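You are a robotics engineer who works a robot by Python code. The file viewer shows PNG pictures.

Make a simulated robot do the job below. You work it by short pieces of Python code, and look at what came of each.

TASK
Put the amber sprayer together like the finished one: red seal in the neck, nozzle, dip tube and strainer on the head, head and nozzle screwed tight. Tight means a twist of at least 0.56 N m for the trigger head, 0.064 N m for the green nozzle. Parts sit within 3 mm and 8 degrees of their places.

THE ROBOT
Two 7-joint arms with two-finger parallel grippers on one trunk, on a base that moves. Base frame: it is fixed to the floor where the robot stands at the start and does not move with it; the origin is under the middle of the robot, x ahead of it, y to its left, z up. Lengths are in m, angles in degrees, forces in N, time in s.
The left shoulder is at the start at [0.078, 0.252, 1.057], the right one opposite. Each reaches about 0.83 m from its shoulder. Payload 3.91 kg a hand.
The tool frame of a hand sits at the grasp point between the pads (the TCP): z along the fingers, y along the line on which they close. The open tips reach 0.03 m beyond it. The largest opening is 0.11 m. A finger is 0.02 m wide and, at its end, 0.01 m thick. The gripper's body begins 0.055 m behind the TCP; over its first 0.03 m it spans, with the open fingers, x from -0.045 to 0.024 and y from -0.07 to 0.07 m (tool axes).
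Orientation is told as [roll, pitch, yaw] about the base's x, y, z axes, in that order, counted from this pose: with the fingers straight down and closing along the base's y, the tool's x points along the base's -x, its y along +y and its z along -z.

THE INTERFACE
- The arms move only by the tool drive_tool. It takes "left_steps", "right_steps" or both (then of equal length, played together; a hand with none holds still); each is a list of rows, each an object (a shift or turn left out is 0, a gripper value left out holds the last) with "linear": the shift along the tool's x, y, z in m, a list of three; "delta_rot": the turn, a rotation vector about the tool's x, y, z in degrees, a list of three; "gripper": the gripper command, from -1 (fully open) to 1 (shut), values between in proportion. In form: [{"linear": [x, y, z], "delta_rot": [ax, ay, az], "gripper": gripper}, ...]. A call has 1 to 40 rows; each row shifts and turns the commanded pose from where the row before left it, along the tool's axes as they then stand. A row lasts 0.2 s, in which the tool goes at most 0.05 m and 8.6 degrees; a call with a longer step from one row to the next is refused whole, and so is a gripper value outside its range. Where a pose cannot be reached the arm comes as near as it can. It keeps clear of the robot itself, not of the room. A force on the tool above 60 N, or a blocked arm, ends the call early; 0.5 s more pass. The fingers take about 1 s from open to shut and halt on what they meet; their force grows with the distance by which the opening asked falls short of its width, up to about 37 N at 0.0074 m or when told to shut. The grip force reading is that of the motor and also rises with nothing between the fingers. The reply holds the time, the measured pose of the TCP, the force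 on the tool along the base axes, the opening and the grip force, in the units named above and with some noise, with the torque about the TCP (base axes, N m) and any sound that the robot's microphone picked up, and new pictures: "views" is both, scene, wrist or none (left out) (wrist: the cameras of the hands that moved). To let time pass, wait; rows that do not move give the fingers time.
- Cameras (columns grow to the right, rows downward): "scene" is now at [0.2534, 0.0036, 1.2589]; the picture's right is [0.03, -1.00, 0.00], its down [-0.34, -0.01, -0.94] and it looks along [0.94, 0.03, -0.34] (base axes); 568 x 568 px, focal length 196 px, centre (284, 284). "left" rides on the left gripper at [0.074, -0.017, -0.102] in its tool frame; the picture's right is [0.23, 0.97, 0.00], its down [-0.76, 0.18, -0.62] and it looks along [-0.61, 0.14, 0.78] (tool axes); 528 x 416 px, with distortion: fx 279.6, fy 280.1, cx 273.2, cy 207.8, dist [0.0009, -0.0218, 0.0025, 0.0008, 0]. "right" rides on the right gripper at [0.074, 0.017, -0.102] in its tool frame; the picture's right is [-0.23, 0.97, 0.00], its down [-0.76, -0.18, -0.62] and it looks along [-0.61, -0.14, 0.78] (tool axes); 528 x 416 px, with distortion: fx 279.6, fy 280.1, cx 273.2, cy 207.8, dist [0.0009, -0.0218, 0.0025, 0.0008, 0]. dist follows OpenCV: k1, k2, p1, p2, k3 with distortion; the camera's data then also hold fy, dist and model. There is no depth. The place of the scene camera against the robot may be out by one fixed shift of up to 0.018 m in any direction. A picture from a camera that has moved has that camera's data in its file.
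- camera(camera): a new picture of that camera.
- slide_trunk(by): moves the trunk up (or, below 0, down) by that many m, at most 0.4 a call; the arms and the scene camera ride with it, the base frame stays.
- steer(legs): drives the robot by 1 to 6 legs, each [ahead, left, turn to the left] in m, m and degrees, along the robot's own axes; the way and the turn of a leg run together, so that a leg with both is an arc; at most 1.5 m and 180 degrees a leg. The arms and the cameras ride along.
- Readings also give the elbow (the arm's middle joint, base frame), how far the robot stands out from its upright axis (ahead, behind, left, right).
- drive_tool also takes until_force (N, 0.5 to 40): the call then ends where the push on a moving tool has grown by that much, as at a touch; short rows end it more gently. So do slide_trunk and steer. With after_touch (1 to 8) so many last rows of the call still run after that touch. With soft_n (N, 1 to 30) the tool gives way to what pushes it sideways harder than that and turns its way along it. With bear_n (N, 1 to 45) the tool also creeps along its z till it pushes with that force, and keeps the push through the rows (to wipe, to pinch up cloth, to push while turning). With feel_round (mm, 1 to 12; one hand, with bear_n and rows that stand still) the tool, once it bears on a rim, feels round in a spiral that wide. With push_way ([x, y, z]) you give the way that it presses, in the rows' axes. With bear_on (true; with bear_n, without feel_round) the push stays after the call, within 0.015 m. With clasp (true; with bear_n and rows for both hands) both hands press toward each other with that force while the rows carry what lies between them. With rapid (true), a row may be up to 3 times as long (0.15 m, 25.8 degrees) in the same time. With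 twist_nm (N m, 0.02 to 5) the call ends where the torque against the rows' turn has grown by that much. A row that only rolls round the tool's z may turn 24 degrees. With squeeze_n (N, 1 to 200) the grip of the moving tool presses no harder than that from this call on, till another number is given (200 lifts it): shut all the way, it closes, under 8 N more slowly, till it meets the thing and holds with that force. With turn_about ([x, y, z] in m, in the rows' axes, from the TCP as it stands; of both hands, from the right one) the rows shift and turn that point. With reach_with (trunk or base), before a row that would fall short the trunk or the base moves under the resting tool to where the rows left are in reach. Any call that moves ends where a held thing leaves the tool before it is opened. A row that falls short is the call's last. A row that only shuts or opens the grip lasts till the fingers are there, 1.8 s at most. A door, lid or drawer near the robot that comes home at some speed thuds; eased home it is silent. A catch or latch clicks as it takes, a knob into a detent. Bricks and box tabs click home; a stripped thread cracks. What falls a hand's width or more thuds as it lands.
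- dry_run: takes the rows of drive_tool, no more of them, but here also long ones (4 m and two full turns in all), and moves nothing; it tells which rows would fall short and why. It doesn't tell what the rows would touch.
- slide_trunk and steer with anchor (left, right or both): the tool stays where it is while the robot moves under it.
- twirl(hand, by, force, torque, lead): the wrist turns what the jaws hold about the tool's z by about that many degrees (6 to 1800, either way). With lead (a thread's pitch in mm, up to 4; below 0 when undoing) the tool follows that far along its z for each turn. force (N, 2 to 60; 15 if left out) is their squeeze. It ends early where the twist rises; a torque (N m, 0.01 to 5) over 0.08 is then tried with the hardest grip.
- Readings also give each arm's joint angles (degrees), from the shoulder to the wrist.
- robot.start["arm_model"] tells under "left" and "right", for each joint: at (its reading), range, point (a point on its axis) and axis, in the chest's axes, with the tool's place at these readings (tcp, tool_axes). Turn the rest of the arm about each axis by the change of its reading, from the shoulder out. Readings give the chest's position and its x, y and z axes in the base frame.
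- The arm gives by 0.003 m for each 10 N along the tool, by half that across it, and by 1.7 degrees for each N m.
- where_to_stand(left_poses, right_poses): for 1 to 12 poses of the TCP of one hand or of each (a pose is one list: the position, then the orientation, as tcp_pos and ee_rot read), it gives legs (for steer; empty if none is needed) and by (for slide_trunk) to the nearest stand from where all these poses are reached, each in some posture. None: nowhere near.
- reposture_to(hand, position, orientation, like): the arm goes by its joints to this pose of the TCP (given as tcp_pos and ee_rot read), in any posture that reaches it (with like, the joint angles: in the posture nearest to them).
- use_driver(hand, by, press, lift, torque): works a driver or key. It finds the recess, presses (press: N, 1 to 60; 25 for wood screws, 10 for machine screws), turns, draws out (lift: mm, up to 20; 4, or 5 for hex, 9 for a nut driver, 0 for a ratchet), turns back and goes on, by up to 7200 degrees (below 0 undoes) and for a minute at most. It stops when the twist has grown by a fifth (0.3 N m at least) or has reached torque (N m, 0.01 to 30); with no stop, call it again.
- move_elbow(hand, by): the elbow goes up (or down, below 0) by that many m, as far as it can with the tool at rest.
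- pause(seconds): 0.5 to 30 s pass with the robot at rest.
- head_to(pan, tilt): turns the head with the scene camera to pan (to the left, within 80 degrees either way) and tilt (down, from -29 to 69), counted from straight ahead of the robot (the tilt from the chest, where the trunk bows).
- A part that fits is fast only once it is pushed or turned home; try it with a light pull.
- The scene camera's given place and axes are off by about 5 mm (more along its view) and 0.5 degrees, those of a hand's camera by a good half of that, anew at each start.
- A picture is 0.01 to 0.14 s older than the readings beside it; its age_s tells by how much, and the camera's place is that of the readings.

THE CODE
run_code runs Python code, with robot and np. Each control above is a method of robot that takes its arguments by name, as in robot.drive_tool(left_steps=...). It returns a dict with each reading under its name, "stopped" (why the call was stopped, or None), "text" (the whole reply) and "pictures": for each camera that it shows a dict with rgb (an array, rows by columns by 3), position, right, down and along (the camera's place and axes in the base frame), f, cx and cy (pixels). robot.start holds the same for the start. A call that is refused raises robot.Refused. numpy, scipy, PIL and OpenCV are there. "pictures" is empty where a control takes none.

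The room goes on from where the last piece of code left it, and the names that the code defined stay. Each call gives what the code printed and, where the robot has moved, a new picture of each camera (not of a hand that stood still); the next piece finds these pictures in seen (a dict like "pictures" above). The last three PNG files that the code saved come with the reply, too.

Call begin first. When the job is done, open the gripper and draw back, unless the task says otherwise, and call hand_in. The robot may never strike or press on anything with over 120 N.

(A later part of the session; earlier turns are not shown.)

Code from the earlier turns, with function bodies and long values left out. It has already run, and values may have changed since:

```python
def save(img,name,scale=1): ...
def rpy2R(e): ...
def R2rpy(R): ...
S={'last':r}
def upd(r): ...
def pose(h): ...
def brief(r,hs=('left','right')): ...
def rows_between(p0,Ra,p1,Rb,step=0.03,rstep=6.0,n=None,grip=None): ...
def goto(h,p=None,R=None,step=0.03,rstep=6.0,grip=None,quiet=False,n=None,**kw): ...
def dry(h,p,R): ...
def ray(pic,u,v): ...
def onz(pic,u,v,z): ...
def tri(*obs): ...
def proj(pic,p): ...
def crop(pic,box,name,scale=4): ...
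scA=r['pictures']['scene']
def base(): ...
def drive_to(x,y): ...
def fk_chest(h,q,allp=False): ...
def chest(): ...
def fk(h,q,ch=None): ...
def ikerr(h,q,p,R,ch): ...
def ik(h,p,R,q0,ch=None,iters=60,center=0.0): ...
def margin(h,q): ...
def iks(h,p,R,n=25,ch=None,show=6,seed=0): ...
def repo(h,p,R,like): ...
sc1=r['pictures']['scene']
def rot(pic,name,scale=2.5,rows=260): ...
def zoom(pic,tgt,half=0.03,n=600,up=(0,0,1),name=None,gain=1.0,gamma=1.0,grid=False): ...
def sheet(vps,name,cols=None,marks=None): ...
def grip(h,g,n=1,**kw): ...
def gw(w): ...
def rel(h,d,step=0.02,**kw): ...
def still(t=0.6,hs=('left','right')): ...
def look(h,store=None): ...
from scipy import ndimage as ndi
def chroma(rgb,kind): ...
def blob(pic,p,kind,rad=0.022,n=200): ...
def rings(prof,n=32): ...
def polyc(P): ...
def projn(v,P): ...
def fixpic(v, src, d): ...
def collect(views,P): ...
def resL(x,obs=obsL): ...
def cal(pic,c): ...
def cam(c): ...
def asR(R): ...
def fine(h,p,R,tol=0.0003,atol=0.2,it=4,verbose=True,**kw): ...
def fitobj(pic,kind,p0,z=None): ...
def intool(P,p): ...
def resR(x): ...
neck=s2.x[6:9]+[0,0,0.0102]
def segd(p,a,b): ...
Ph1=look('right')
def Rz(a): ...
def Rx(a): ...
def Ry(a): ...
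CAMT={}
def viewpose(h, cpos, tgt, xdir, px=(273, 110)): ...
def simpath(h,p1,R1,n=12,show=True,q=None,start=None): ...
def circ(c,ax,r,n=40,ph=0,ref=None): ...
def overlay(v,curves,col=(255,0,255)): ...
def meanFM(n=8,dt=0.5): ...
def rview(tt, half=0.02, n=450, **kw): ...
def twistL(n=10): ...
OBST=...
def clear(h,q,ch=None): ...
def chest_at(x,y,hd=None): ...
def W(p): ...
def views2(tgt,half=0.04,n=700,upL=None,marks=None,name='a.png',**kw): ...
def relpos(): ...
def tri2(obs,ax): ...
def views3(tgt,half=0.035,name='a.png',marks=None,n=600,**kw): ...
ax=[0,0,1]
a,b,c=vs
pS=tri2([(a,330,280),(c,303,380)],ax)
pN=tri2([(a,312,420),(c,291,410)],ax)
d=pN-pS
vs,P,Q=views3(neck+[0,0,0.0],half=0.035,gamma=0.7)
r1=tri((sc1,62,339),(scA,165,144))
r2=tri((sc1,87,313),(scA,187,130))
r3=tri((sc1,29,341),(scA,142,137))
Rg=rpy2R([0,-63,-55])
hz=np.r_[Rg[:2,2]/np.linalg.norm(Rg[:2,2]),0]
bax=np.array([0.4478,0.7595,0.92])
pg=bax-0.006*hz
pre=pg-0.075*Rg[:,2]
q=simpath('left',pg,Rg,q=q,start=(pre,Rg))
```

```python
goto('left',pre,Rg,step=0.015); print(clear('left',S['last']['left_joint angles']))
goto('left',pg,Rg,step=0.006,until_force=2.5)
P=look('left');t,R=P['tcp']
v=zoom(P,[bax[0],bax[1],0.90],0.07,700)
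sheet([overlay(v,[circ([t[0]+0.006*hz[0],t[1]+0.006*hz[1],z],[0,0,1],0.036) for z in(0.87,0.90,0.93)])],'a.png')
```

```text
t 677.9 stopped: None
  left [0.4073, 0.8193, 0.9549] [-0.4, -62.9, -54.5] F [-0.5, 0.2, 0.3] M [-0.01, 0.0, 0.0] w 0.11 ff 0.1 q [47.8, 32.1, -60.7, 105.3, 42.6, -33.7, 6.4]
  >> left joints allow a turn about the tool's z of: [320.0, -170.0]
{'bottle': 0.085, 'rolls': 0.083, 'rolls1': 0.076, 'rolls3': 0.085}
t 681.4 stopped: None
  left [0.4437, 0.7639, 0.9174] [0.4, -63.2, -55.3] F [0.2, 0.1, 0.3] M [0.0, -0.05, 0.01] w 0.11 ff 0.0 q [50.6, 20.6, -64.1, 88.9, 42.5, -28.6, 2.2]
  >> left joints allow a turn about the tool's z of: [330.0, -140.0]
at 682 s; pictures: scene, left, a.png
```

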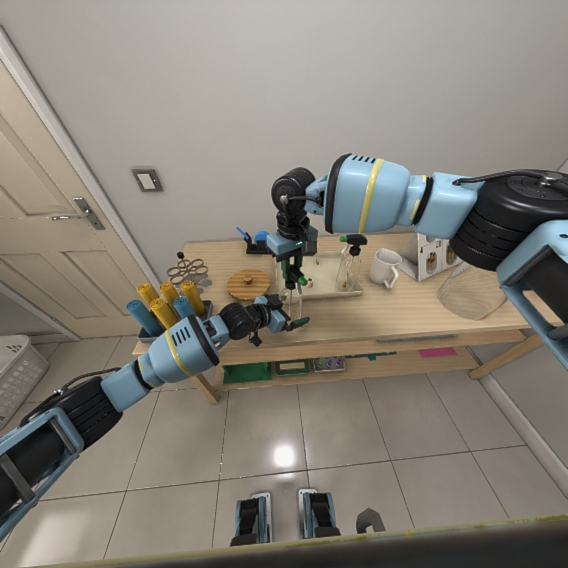

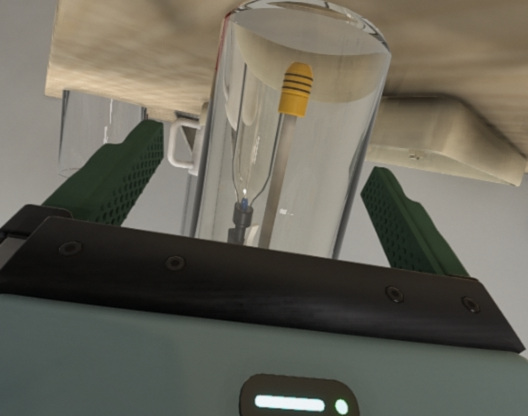

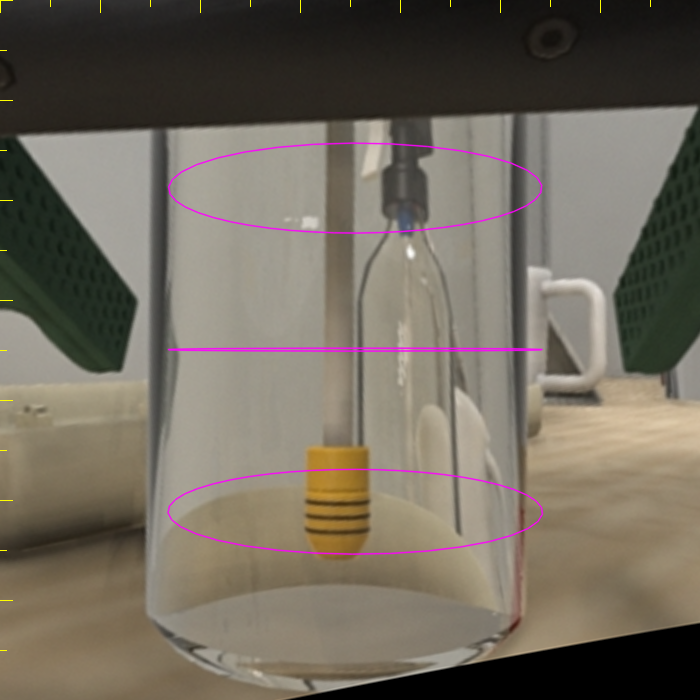

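```python
rel('left',0.0036*Rg[:,1],quiet=True)
P=look('left');t,R=P['tcp']
v=zoom(P,[t[0]+0.006*hz[0],t[1]+0.006*hz[1],0.90],0.07,700)
sheet([overlay(v,[circ([t[0]+0.006*hz[0],t[1]+0.006*hz[1],z],[0,0,1],0.036) for z in(0.87,0.90,0.93)])],'a.png',marks=[t+R@[0.01,0.055,0.03],t+R@[0.01,-0.055,0.03]])
```

```text
at 683 s; pictures: scene, left, a.png
```

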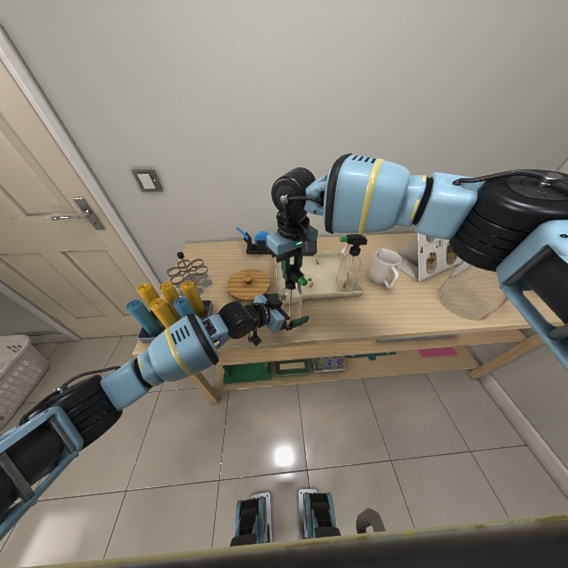

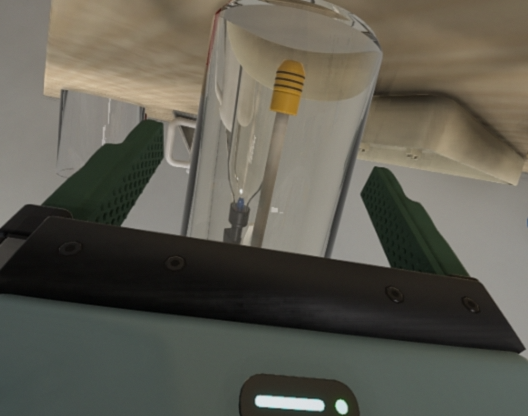

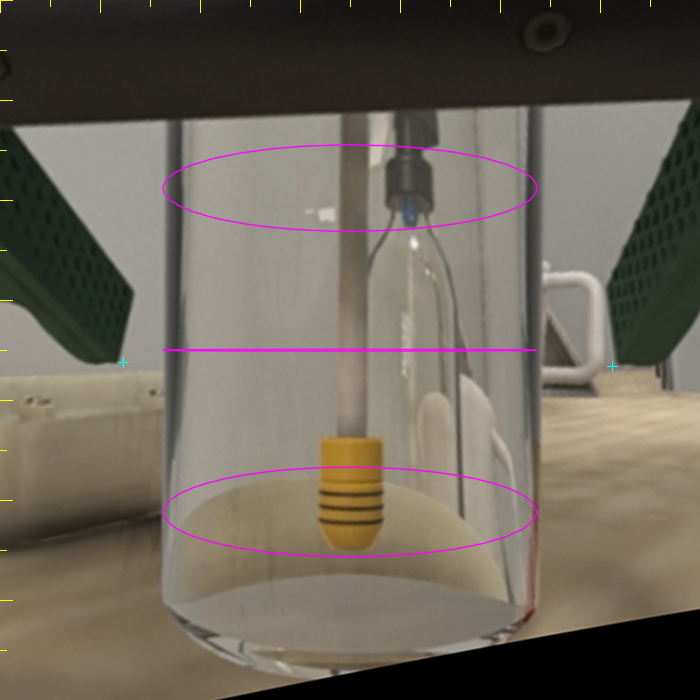

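```python
grip('left',1,n=3,squeeze_n=34)
meanFM(4)
def strz():
    P=cam('left');v=zoom(P,STR,0.035,500);return v
STR=pose('left')[0]+0.006*hz;STR[2]=0.875
SV=[strz()];z0=pose('right')[0][2]
r=upd(robot.drive_tool(right_steps=[{'delta_rot':[0,0,6]}]*20,bear_n=4,twist_nm=0.25)); brief(r); print((pose('right')[0][2]-z0)*1000)
meanFM(4);SV.append(strz());sheet(SV,'a.png')
```

```text
t 684.3 stopped: None
  left [0.4462, 0.7671, 0.9177] [0.6, -63.2, -55.5] F [0.3, -0.7, -0.1] M [0.03, 0.0, 0.0] w 0.0707 ff 37.0 q [51.0, 20.7, -64.3, 88.4, 43.4, -28.3, 1.7]
  >> left joints allow a turn about the tool's z of: [330.0, -150.0]
L F [ 0.2 -0.4  0.1] M [0.008 0.005 0.008]  R F [0.4 0.8 0.5] M [ 0.058 -0.055  0.002] sd M 0.012
t 690.9 stopped: None
  left [0.4461, 0.7672, 0.9173] [-1.0, -63.3, -54.3] F [0.3, 0.1, -0.1] M [-0.27, 0.25, -0.06] w 0.0707 ff 36.8 q [51.2, 20.9, -64.6, 88.2, 44.6, -27.8, 1.3]
  right [0.4484, 0.7606, 1.0812] [0.1, 0.3, -90.0] F [0.0, -0.2, 2.8] M [0.24, -0.16, 0.05] w 0.0229 ff 37.6 q [110.2, 12.5, -102.7, 74.2, -77.4, 82.6, -29.4]
  >> right joints allow a turn about the tool's z of: [220.0, -140.0]
-1.8000000000000238
L F [-0.4  0.8 -0.4] M [-0.322  0.248 -0.08 ]  R F [ 0.4 -0.5  2.6] M [ 0.305 -0.215  0.06 ] sd M 0.239
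at 693 s; pictures: scene, right, left, a.png
```

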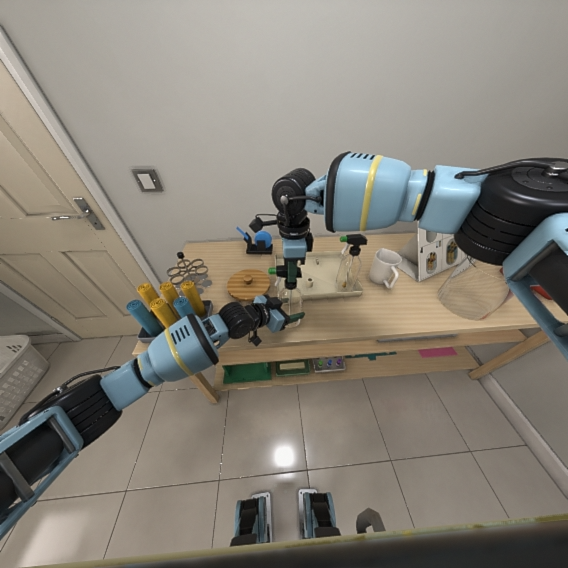

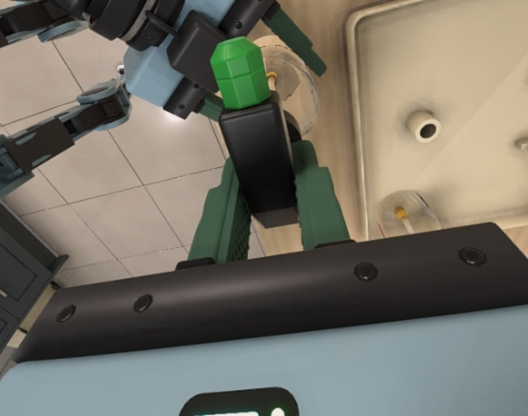

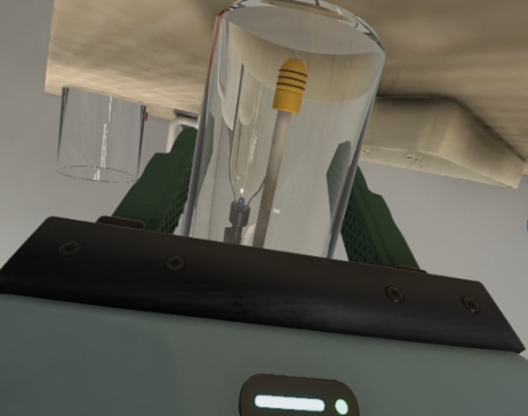

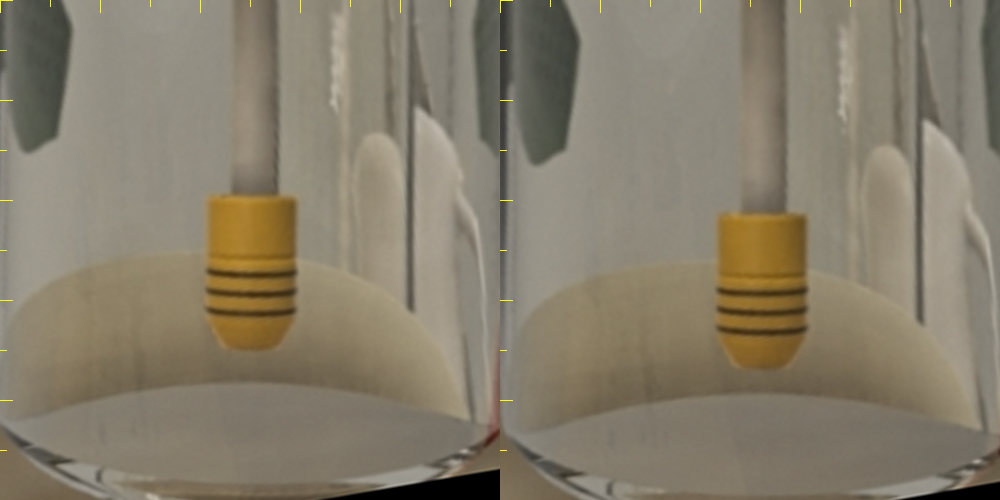

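```python
def fm(n=4):
    A=[]
    for i in range(n):
        r=upd(robot.pause(seconds=0.5));A.append(r['left_force']+r['left_moment']+r['right_force']+r['right_moment'])
    return np.array(A).mean(0)
def relax(g=2.5,gl=0.0002):
    m=fm();t,R=pose('right');F=m[6:9].copy();Mc=m[9:]+np.cross([0,0,0.06],F)
    w=np.r_[Mc[:2],0]*g;d=np.r_[F[:2],0]*gl
    if np.linalg.norm(w)>0.25 or np.linalg.norm(d)>0.0004:
        upd(robot.drive_tool(right_steps=[{'linear':(R.T@d).tolist(),'delta_rot':(R.T@w).tolist()},{}],turn_about=[0,0,0.06]))
        m=fm()
    print('  RF',np.round(m[6:9],1),'RM',np.round(m[9:],3),'LF',np.round(m[:3],1),'LM',np.round(m[3:6],3),S['last']['right_ee_rot']);return m
def lview(tt,half=0.035,n=400):
    Q=cam('left');cp,CR=CAMT['left'];w=dict(Q);w['position']=cp;w['right'],w['down'],w['along']=CR.T
    return zoom(w,tt,half,n,up=UPL)
t,R=pose('left');STT=R.T@(STR-t);UPL=R.T@[0,0,1]
def strtop():
    v=lview(STT,0.035,700);m=chroma(v['rgb'],'yellow')>0.33;lab,k=ndi.label(m);sz=ndi.sum(m,lab,range(1,k+1));m=lab==1+np.argmax(sz);ys,xs=np.nonzero(m)
    cols=range(int(xs.mean())-25,int(xs.mean())+25);return np.mean([np.nonzero(m[:,c])[0].min() for c in cols])*0.1
relax(); s0=strtop(); print(s0)
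for k in range(3):
    r=upd(robot.drive_tool(right_steps=[{'delta_rot':[0,0,5]}]*12,bear_n=4,twist_nm=0.25)); print(r['stopped'],r['right_ee_rot'],r['right_joint angles'][6],[l for l in r['text'].split('\n') if 'heard' in l or 'reach' in l])
    relax(); print('  sunk %.2f'%(strtop()-s0))
    if r['stopped']: break
```

```text
RF [ 0.4 -0.2  2.9] RM [ 0.088 -0.085  0.012] LF [-1.  -0.8 -0.2] LM [-0.192  0.158 -0.005] [0.3, 0.4, -89.9]
31.650000000000002
None [-0.1, 0.7, -149.5] 30.0 []
  RF [-0.2  0.1  3.5] RM [ 0.04  -0.045  0.082] LF [ 0.2 -0.6 -0.2] LM [-0.123  0.205 -0.08 ] [-0.1, 0.7, -149.5]
  sunk 0.49
None [-0.6, 0.2, 150.4] 89.3 []
  RF [0.4 1.5 4. ] RM [ 0.057 -0.095  0.09 ] LF [-0.1 -1.8 -0.3] LM [ 0.045  0.172 -0.12 ] [-0.7, 0.4, 150.0]
  sunk 1.07
None [-0.8, -0.4, 90.4] 148.7 []
  RF [1.  1.1 3.1] RM [ 0.042 -0.012  0.073] LF [-1.8 -2.2  0.2] LM [ 0.11  -0.01  -0.095] [-0.8, -0.4, 90.4]
  sunk 1.66
at 717 s; pictures: scene, right
```

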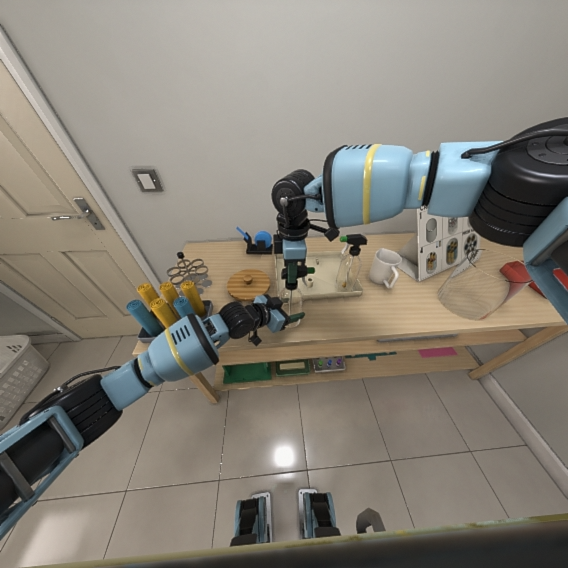

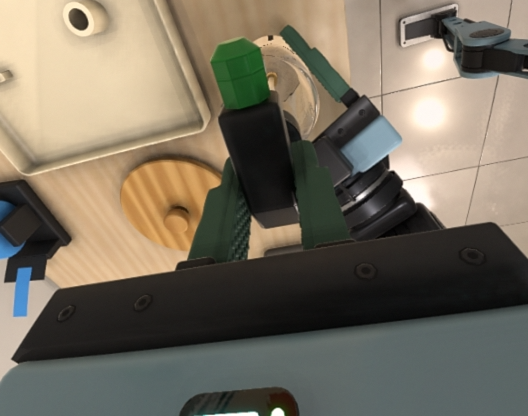

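```python
def regrip_up():
    upd(robot.drive_tool(right_steps=[{'linear':[0,0,-0.0008]},{'gripper':gw(0.046)},{}]))
    rel('right',[0,0,0.048],step=0.01,quiet=True,until_force=4)
    t,R=pose('right');yaw=R2rpy(R)[2]
    r=upd(robot.drive_tool(right_steps=[{'delta_rot':[0,0,-15]}]*12))
    goto('right',t,[0,0,yaw+180],quiet=True)
    r=rel('right',[0,0,-0.048],step=0.004,until_force=3)
    return r
regrip_up()
Q=look('right');t,R=Q['tcp']
v=zoom(Q,t+R@[0,0,0.0],0.05,700,up=-R[:,0],gamma=0.7)
sheet([v],'a.png',marks=[t+R@[x,0,-0.0045] for x in(0.005,-0.038)]+[t+R@[0.027,0,0.008]])
```

```text
t 726.4 stopped: None
  right [0.4459, 0.761, 1.0797] [-0.2, -0.1, -90.4] F [0.2, -0.3, -0.5] M [0.0, 0.0, -0.02] w 0.046 ff 0.1 q [107.2, 12.8, -98.3, 74.0, -81.1, 85.7, -28.6]
  >> right joints allow a turn about the tool's z of: [200.0, -140.0]
at 727 s; pictures: scene, right, a.png
```

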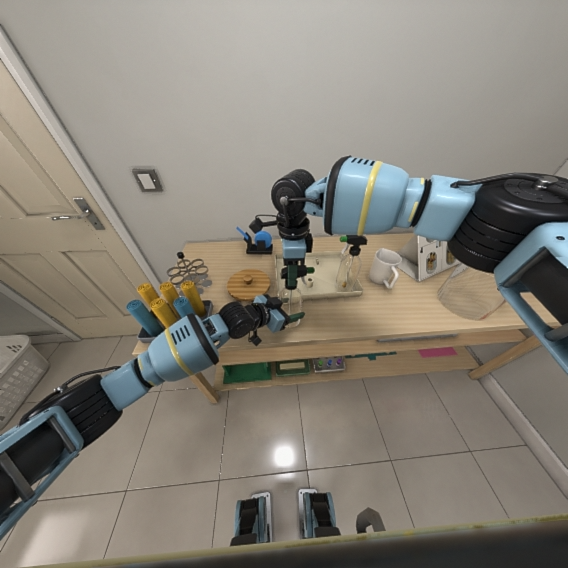

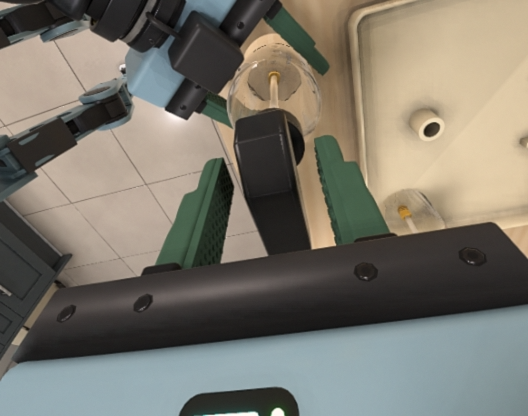

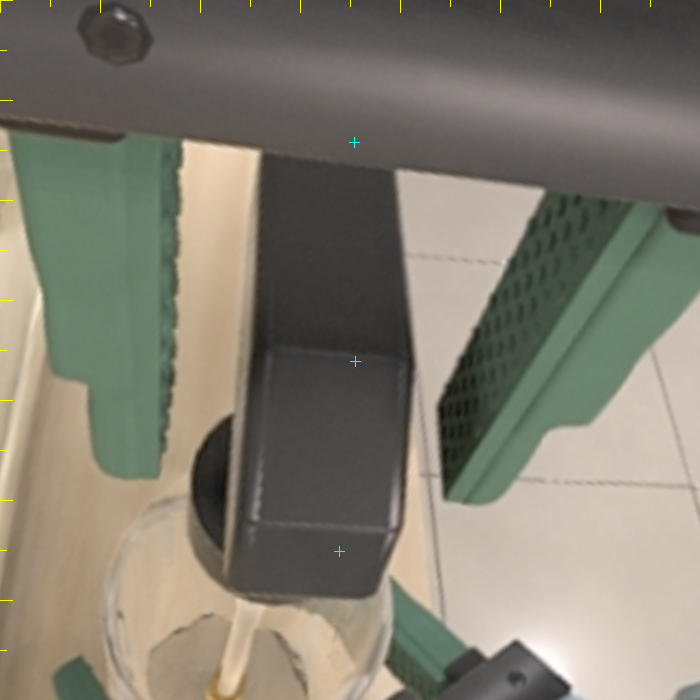

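```python
rel('right',[0.0024,-0.0008,0],quiet=True)
grip('right',1,n=2,squeeze_n=200)
relax()
for k in range(3):
    r=upd(robot.drive_tool(right_steps=[{'delta_rot':[0,0,4]}]*15,bear_n=4,twist_nm=0.25)); print(r['stopped'],r['right_ee_rot'],r['right_joint angles'][6],[l for l in r['text'].split('\n') if 'heard' in l or 'reach' in l])
    relax(); print('  sunk %.2f'%(strtop()-s0))
    if r['stopped']: break
```

```text
t 728.5 stopped: None
  right [0.4485, 0.7599, 1.0804] [-0.4, 0.1, -90.4] F [-2.1, -0.6, 0.2] M [0.0, 0.07, 0.06] w 0.0228 ff 36.9 q [107.1, 12.7, -98.3, 73.3, -80.9, 85.9, -29.2]
  >> right joints allow a turn about the tool's z of: [220.0, -140.0]
  RF [-2.1 -0.4  0.7] RM [0.005 0.035 0.038] LF [ 2.4  0.7 -0.1] LM [-0.06   0.252 -0.02 ] [-0.4, 0.0, -90.3]
None [-0.6, 0.1, -150.1] 30.5 []
  RF [-2.3  1.   3.3] RM [0.02  0.18  0.062] LF [ 1.8 -0.3  0.6] LM [-0.008  0.225 -0.055] [-0.5, 0.1, -150.4]
  sunk 2.21
None [-0.9, -0.6, 149.5] 91.0 []
  RF [-1.3  1.3  3.5] RM [0.095 0.048 0.06 ] LF [ 1.7 -1.3  0.2] LM [ 0.012  0.218 -0.048] [-0.8, -0.2, 149.6]
  sunk 2.76
None [-0.6, -0.8, 89.9] 150.4 []
  RF [0.8 1.9 3.2] RM [ 0.017 -0.03   0.082] LF [ 0.1 -2.7  0.1] LM [ 0.167  0.048 -0.085] [-0.7, -0.9, 89.5]
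  sunk 3.32
at 757 s; pictures: scene, right
```

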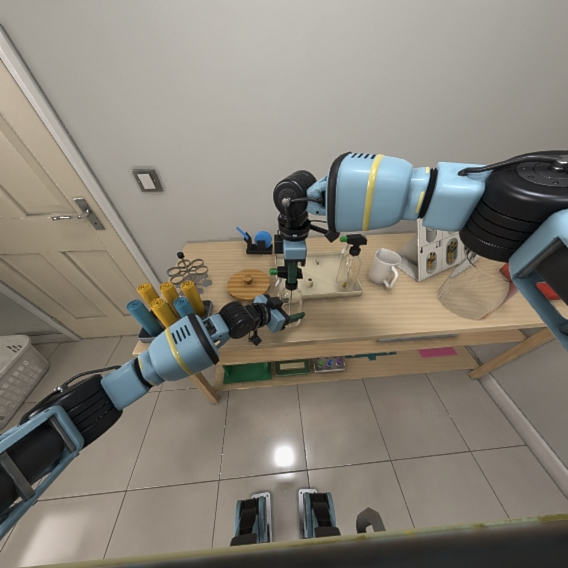

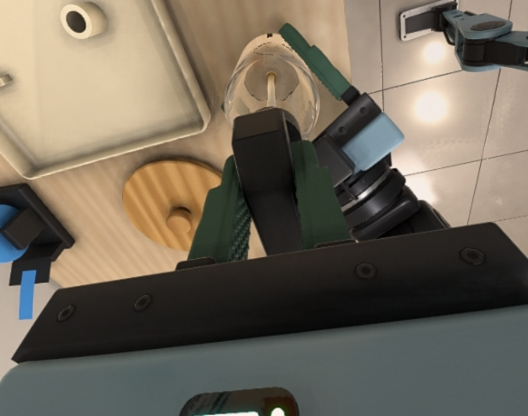

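```python
regrip_up()
Q=look('right');t,R=Q['tcp']
def fixv(Q,tt,half=0.04,n=600):
    cp,CR=CAMT['right'];w=dict(Q);w['position']=cp;w['right'],w['down'],w['along']=CR.T
    return zoom(w,tt,half,n,up=(-1,0,0),gamma=0.7)
sheet([fixv(Ph1,[0.02,0,0]),fixv(Q,[0.02,0,0])],'a.png',marks=[[0.038,0,-0.003],[-0.005,0,-0.0045]])
```

```text
t 766.2 stopped: None
  right [0.4476, 0.7598, 1.0799] [-0.2, 0.0, -90.6] F [-0.2, 0.5, 0.2] M [0.0, -0.01, -0.01] w 0.0461 ff 0.0 q [104.9, 13.1, -94.7, 73.9, -84.1, 88.1, -28.2]
  >> right joints allow a turn about the tool's z of: [200.0, -140.0]
at 767 s; pictures: scene, right, a.png
```

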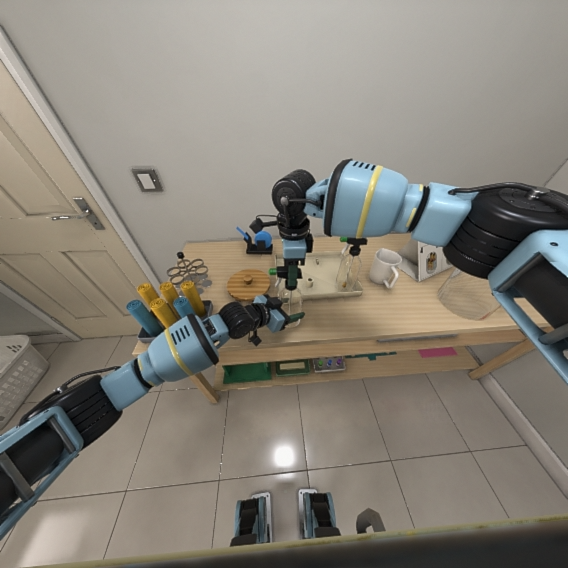

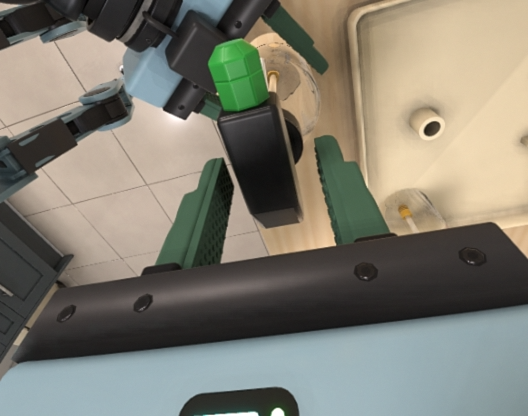

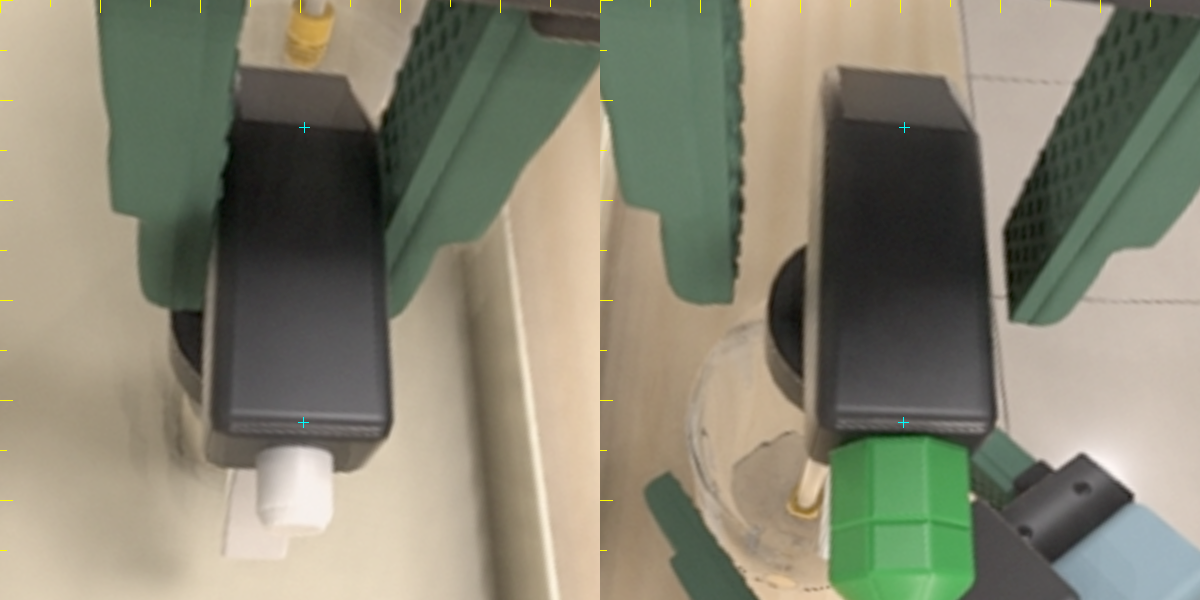

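```python
grip('right',1,n=2)
relax()
for k in range(3):
    r=upd(robot.drive_tool(right_steps=[{'delta_rot':[0,0,3]}]*20,bear_n=4,twist_nm=0.2)); print(r['stopped'],r['right_ee_rot'],r['right_joint angles'][6],[l for l in r['text'].split('\n') if 'heard' in l or 'reach' in l])
    m=relax(); print('  sunk %.2f'%(strtop()-s0))
    if r['stopped'] or m[11]>0.2: break
```

```text
t 767.9 stopped: None
  right [0.4475, 0.7599, 1.0801] [-0.3, 0.0, -90.6] F [-0.7, -0.5, 0.7] M [-0.03, -0.03, 0.01] w 0.0232 ff 37.0 q [104.9, 13.1, -94.7, 73.8, -84.1, 88.1, -28.2]
  >> right joints allow a turn about the tool's z of: [200.0, -140.0]
  RF [-0.3 -0.2  0.2] RM [ 0.005 -0.022 -0.003] LF [ 0.6  0.1 -0.1] LM [-0.055  0.065 -0.008] [-0.2, 0.0, -90.6]
None [-0.6, 0.0, -150.6] 31.6 []
  RF [-0.8  1.1  4.1] RM [0.185 0.082 0.078] LF [ 1.4 -0.5 -0. ] LM [-0.07   0.148 -0.082] [-0.5, 0.0, -150.6]
  sunk 3.84
None [-0.7, -0.4, 149.2] 92.0 []
  RF [0.2 2.  5.8] RM [ 0.073 -0.005  0.032] LF [-0.4 -2.7  0. ] LM [ 0.108  0.103 -0.032] [-0.9, -0.4, 149.3]
  sunk 4.39
None [-0.4, -0.6, 89.5] 151.6 []
  RF [0.8 2.8 5.7] RM [0.045 0.022 0.028] LF [-0.6 -2.4  0. ] LM [ 0.132  0.05  -0.02 ] [-0.4, -1.1, 89.1]
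  sunk 4.96
at 797 s; pictures: scene, right
```

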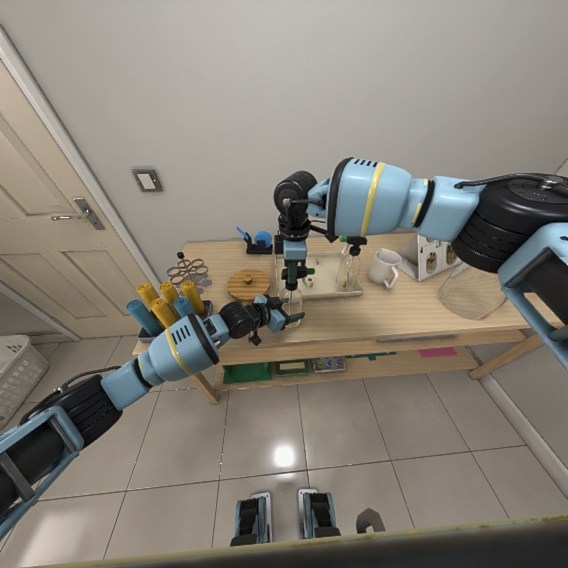

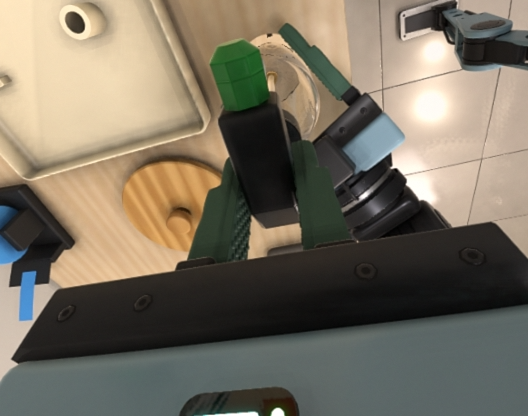

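```python
regrip_up()
Q=look('right')
sheet([fixv(Q,[0.0,0,0],0.05,700)],'a.png',marks=[[0.005,0,-0.0045],[0.0255,0,0.007]])
```

```text
t 806.4 stopped: None
  right [0.4481, 0.7623, 1.0778] [-0.1, 0.0, -90.9] F [0.2, 0.2, -1.0] M [-0.02, -0.02, 0.02] w 0.0462 ff 0.0 q [102.4, 13.1, -90.7, 73.9, -87.6, 90.6, -27.7]
  >> right joints allow a turn about the tool's z of: [200.0, -140.0]
at 807 s; pictures: scene, right, a.png
```

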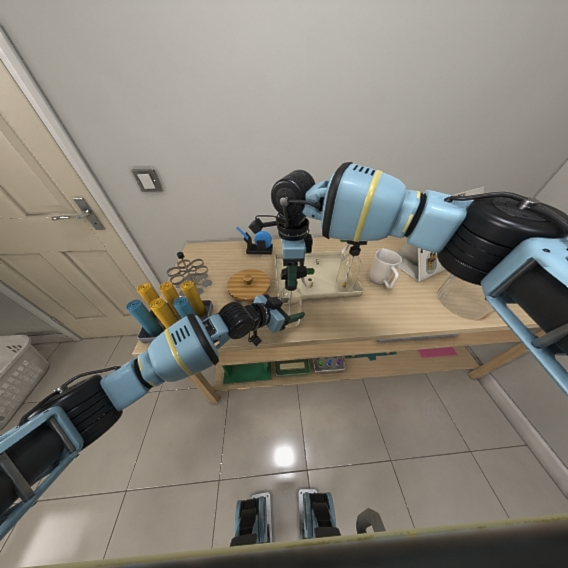

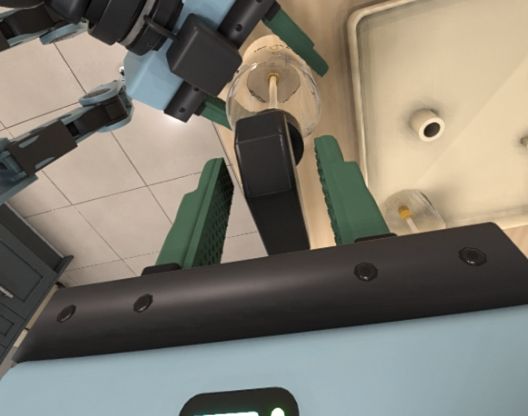

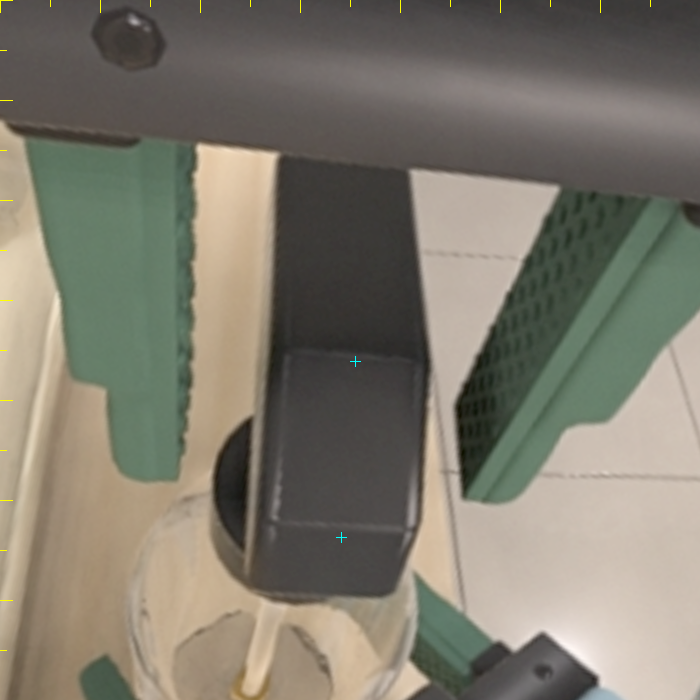

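```python
rel('right',[0,-0.001,0],quiet=True)
grip('right',1,n=2)
relax()
for k in range(2):
    r=upd(robot.drive_tool(right_steps=[{'delta_rot':[0,0,1.5]}]*40,bear_n=4,twist_nm=0.3)); brief(r)
    m=fm(); print(np.round(m,3),'  sunk %.2f'%(strtop()-s0))
    if r['stopped'] or m[11]>0.25: break
```

```text
t 808.8 stopped: None
  right [0.4482, 0.7597, 1.0771] [-0.1, -0.4, -90.8] F [-0.5, 0.4, -0.4] M [0.02, 0.01, 0.03] w 0.0232 ff 37.5 q [103.1, 13.0, -92.0, 73.7, -86.6, 89.9, -27.8]
  >> right joints allow a turn about the tool's z of: [200.0, -140.0]
  RF [-0.3  0.2  0.2] RM [ 0.003 -0.005 -0.005] LF [-0.5  0.2  0.2] LM [-0.015  0.04   0.005] [-0.1, -0.4, -90.8]
t 819.9 stopped: stopped in row 26 (right hand): the torque grew by the amount asked; the commanded pose is now the measured one
  left [0.4468, 0.7649, 0.9169] [0.0, -63.4, -55.3] F [0.3, 1.0, 0.0] M [0.0, 0.0, 0.03] w 0.0707 ff 37.3 q [51.4, 20.9, -64.8, 88.2, 44.7, -27.7, 1.0]
  right [0.4478, 0.7611, 1.078] [0.0, -0.3, -128.1] F [1.2, 0.5, 0.0] M [0.0, 0.02, -0.03] w 0.0231 ff 37.6 q [103.3, 12.9, -92.3, 73.6, -86.2, 89.8, 9.4]
  >> right joints allow a turn about the tool's z of: [160.0, -180.0]
  >> stopped in row 26 (right hand): the torque grew by the amount asked; the commanded pose is now the measured one
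[-0.05   0.35  -0.25   0.012  0.02   0.057  0.     0.225  0.15  -0.008
  0.015 -0.05 ]   sunk 5.19
at 822 s; pictures: scene, right
```

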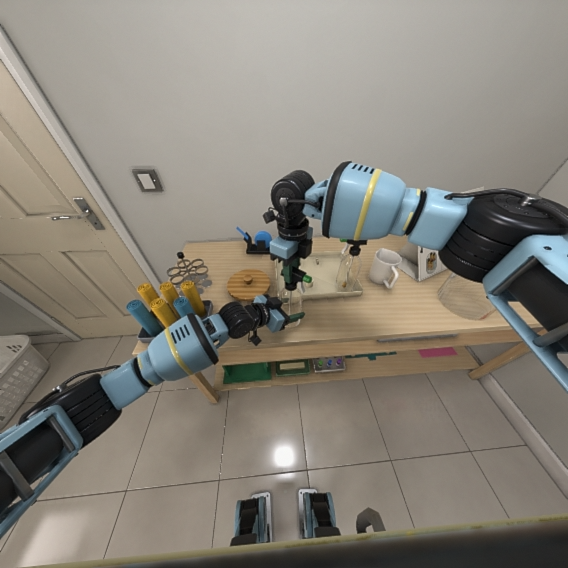

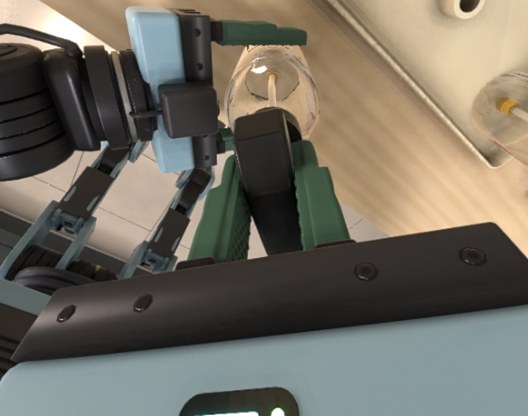

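```python
for k in range(16):
    r=upd(robot.drive_tool(right_steps=[{'delta_rot':[0,0,1.0]}]*2))
    m=fm(4); print(k,r['right_ee_rot'],r['right_grip_width'],r['left_grip_width'],'twist R %.3f L %.3f'%(m[11],-m[5]),np.round(m[6:9],1),[l for l in r['text'].split('\n') if 'heard' in l])
    if m[11]>0.77 or 'heard' in r['text']: break
```

```text
0 [-0.1, -0.4, -129.4] 0.0231 0.0707 twist R 0.222 L 0.215 [ 0.1 -0.5  0. ] []
1 [-0.1, -0.4, -131.2] 0.0231 0.0707 twist R 0.210 L 0.230 [-0.   0.3  0. ] []
2 [-0.2, -0.4, -133.0] 0.0231 0.0707 twist R 0.263 L 0.255 [-0.   0.2  0.3] []
3 [-0.1, -0.4, -135.3] 0.0231 0.0707 twist R 0.242 L 0.280 [ 0.2  0.2 -0.1] []
4 [0.0, -0.4, -137.3] 0.0231 0.0707 twist R 0.265 L 0.275 [-0.1 -0.5  0.2] []
5 [0.0, -0.4, -139.2] 0.0231 0.0707 twist R 0.287 L 0.283 [-0.  -0.1 -0.2] []
6 [-0.1, -0.4, -141.1] 0.0231 0.0707 twist R 0.300 L 0.300 [-0.2  0.2  0. ] []
7 [0.1, -0.4, -142.9] 0.0231 0.0707 twist R 0.310 L 0.318 [ 0.2  0.2 -0.1] []
8 [0.0, -0.3, -145.1] 0.0231 0.0707 twist R 0.310 L 0.320 [0.6 0.2 0.2] []
9 [0.0, -0.4, -146.8] 0.0231 0.0707 twist R 0.315 L 0.328 [-0.2  0.2 -0.2] []
10 [0.1, -0.4, -148.7] 0.0231 0.0706 twist R 0.372 L 0.365 [-0.  -0.   0.2] []
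11 [0.1, -0.3, -150.7] 0.0231 0.0706 twist R 0.383 L 0.388 [ 0.3 -0.2  0.5] []
12 [0.0, -0.4, -152.8] 0.0231 0.0706 twist R 0.370 L 0.385 [-0.5  0.   0.4] []
13 [-0.1, -0.4, -154.6] 0.0231 0.0706 twist R 0.403 L 0.438 [-0.6 -0.   0.4] []
14 [0.0, -0.3, -156.7] 0.0231 0.0706 twist R 0.405 L 0.425 [ 0.1  0.5 -0.2] []
15 [0.0, -0.3, -158.6] 0.0231 0.0706 twist R 0.440 L 0.460 [-0.1  0.2 -0.2] []
at 865 s; pictures: scene, right
```

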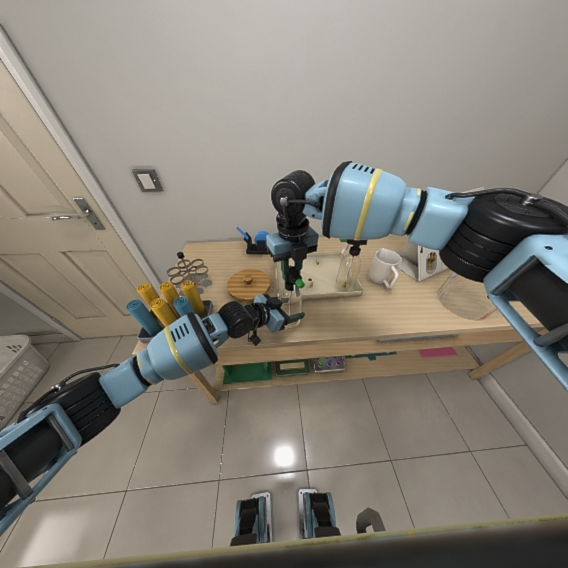

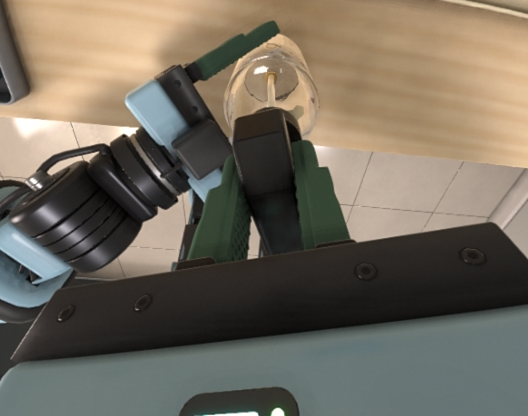

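```python
for k in range(18):
    r=upd(robot.drive_tool(right_steps=[{'delta_rot':[0,0,1.0]}]*3))
    m=fm(4); print(k,r['right_ee_rot'],r['right_grip_width'],r['left_grip_width'],'twist R %.3f L %.3f'%(m[11],-m[5]),np.round(m[6:9],1),[l for l in r['text'].split('\n') if 'heard' in l])
    if (m[11]-m[5])/2>0.73 or 'heard' in r['text']: break
print('sunk %.2f'%(strtop()-s0))
```

```text
0 [0.0, -0.3, -161.7] 0.0231 0.0706 twist R 0.455 L 0.487 [0.2 0.3 0. ] []
1 [0.1, -0.3, -164.5] 0.0231 0.0706 twist R 0.507 L 0.518 [0.  0.2 0.1] []
2 [0.1, -0.2, -167.2] 0.0231 0.0706 twist R 0.537 L 0.557 [ 0.9  0.4 -0.4] []
3 [-0.2, -0.5, -170.2] 0.0231 0.0706 twist R 0.523 L 0.522 [-0.8 -0.5 -0.2] []
4 [-0.2, -0.5, -173.0] 0.0232 0.0706 twist R 0.595 L 0.610 [-1.2 -0.5  0. ] []
5 [-0.1, -0.5, -176.1] 0.0232 0.0706 twist R 0.653 L 0.660 [-1.1 -0.4  0.2] []
6 [0.0, -0.4, -179.1] 0.0232 0.0706 twist R 0.702 L 0.717 [ 0.2 -0.6  0.2] []
7 [-0.1, -0.3, 178.0] 0.0232 0.0706 twist R 0.705 L 0.720 [-0.2 -0.3  0.8] []
8 [-0.2, -0.4, 174.9] 0.0232 0.0706 twist R 0.733 L 0.738 [0.  0.8 0.2] []
sunk 5.41
at 891 s; pictures: scene, right
```

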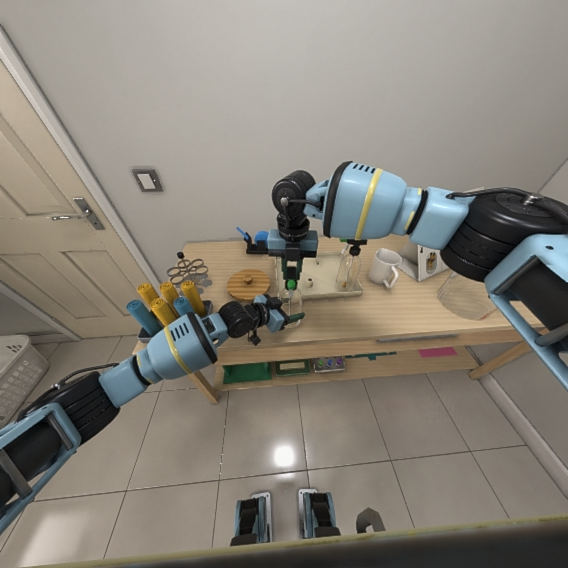

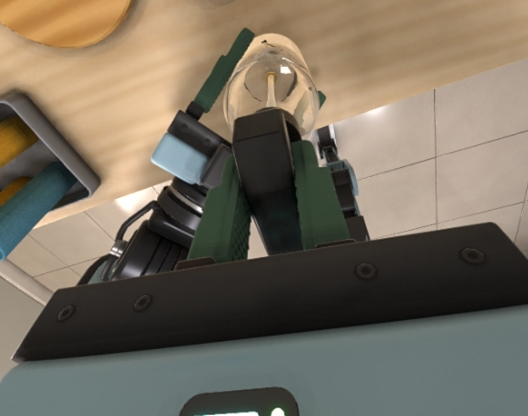

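```python
r=upd(robot.drive_tool(right_steps=[{'delta_rot':[0,0,-0.7]}]*2)); m=fm(3); print(np.round(m,2))
grip('right',gw(0.06),n=2)
m=fm(3); print(np.round(m,2))
rel('right',[0,0,0.09],step=0.01,until_force=4)
grip('left',-1,n=2)
t,R=pose('left')
rel('left',-0.085*R[:,2],step=0.008,until_force=3)
```

```text
[-0.57  0.33  0.23 -0.11  0.02 -0.15  0.27 -0.23 -0.23  0.04 -0.02  0.15]
t 894.5 stopped: None
  right [0.4477, 0.7608, 1.0789] [0.4, -0.4, 174.7] F [0.6, -0.3, -0.3] M [0.01, 0.0, 0.01] w 0.06 ff 0.0 q [103.6, 12.7, -92.9, 73.2, -85.6, 89.6, 66.4]
  >> right joints allow a turn about the tool's z of: [100.0, -230.0]
[-0.03  0.    0.23 -0.04 -0.01 -0.01 -0.    0.1   0.37  0.    0.01 -0.  ]
t 900.2 stopped: None
  right [0.4474, 0.7603, 1.1687] [0.4, -0.4, 174.7] F [0.0, 0.2, 0.6] M [0.0, 0.01, 0.0] w 0.06 ff 0.0 q [111.1, 11.7, -88.7, 69.9, -80.6, 97.7, 65.0]
  >> right joints allow a turn about the tool's z of: [110.0, -230.0]
t 901.5 stopped: None
  left [0.4458, 0.7655, 0.9186] [-0.2, -63.4, -55.1] F [0.0, 0.1, 0.2] M [0.01, 0.02, 0.02] w 0.1095 ff 0.0 q [51.4, 20.9, -64.9, 88.1, 44.9, -27.5, 0.9]
  >> left joints allow a turn about the tool's z of: [330.0, -150.0]
t 905.4 stopped: None
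  left [0.4043, 0.8271, 0.9546] [-0.2, -63.3, -55.2] F [-0.2, -0.7, 0.5] M [0.0, -0.03, 0.0] w 0.1095 ff 0.1 q [47.6, 33.7, -60.8, 106.0, 44.2, -32.6, 5.2]
  >> left joints allow a turn about the tool's z of: [320.0, -180.0]
at 905 s; pictures: scene, right, left
```

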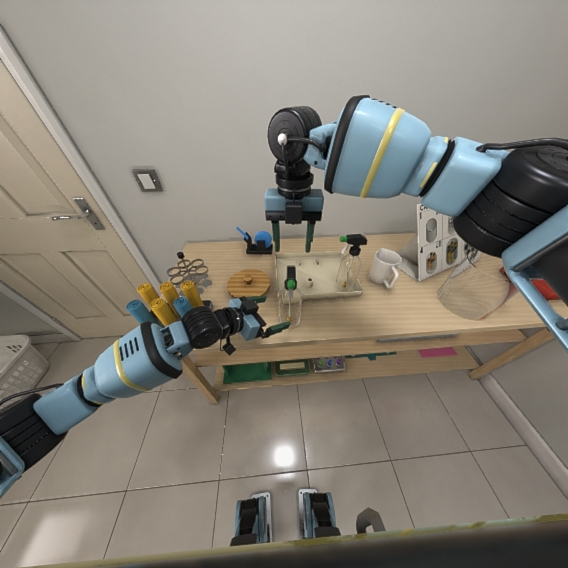

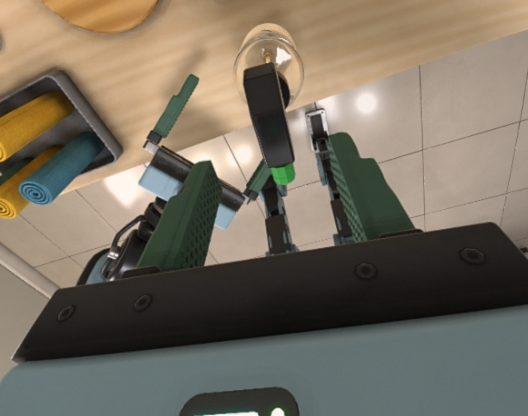

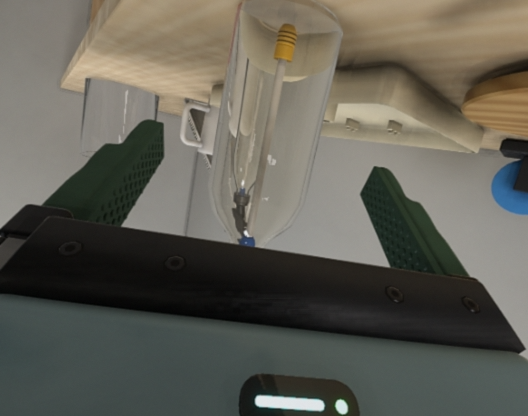

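```python
import inspect
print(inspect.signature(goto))
print(pose('left')); print(pose('right'))
r=goto('left',(0.40,0.875,1.055),[0,-52,-68])
print(pose('left'))
```

```text
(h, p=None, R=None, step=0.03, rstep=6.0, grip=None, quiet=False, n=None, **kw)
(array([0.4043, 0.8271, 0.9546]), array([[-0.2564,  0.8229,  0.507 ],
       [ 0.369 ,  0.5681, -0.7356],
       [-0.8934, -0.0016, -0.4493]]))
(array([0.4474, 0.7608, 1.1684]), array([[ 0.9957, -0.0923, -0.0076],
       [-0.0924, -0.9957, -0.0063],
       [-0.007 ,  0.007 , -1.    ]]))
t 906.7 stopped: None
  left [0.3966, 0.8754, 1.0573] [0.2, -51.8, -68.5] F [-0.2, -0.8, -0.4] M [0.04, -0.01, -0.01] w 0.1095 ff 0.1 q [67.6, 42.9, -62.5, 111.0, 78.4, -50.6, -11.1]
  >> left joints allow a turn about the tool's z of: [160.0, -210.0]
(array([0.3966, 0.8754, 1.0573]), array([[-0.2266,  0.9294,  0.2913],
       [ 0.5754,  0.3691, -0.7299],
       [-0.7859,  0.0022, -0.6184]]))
at 907 s; pictures: scene, left
```

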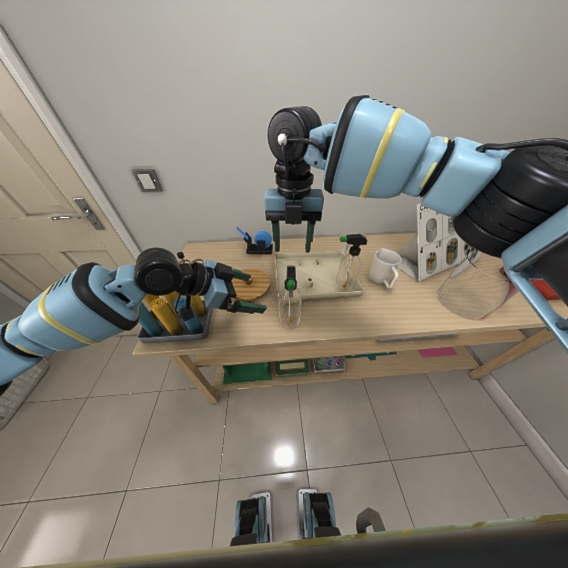

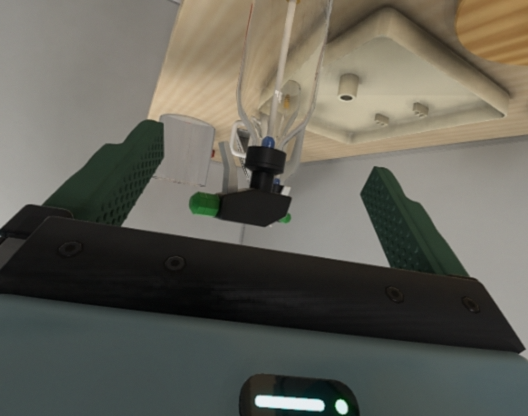

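```python
from PIL import Image
p=robot.camera(camera='left')['pictures']['left']
im=Image.fromarray(p['rgb']).rotate(180)
im=im.crop((150,150,380,416)).resize((920,1064),Image.LANCZOS); im.save('a.png')
r=goto('right',(0.43,0.70,1.22),None,grip=-1)
print(pose('right'))
```

```text
t 907.7 stopped: None
  right [0.4276, 0.698, 1.2205] [0.3, -0.2, 174.7] F [-0.1, 0.2, -0.3] M [0.03, 0.01, 0.01] w 0.1098 ff 0.1 q [115.3, 21.8, -86.0, 79.0, -77.4, 102.5, 65.1]
  >> right joints allow a turn about the tool's z of: [110.0, -230.0]
(array([0.4276, 0.698 , 1.2205]), array([[ 0.9957, -0.0924, -0.004 ],
       [-0.0924, -0.9957, -0.0049],
       [-0.0035,  0.0052, -1.    ]]))
at 908 s; pictures: scene, right, a.png
```

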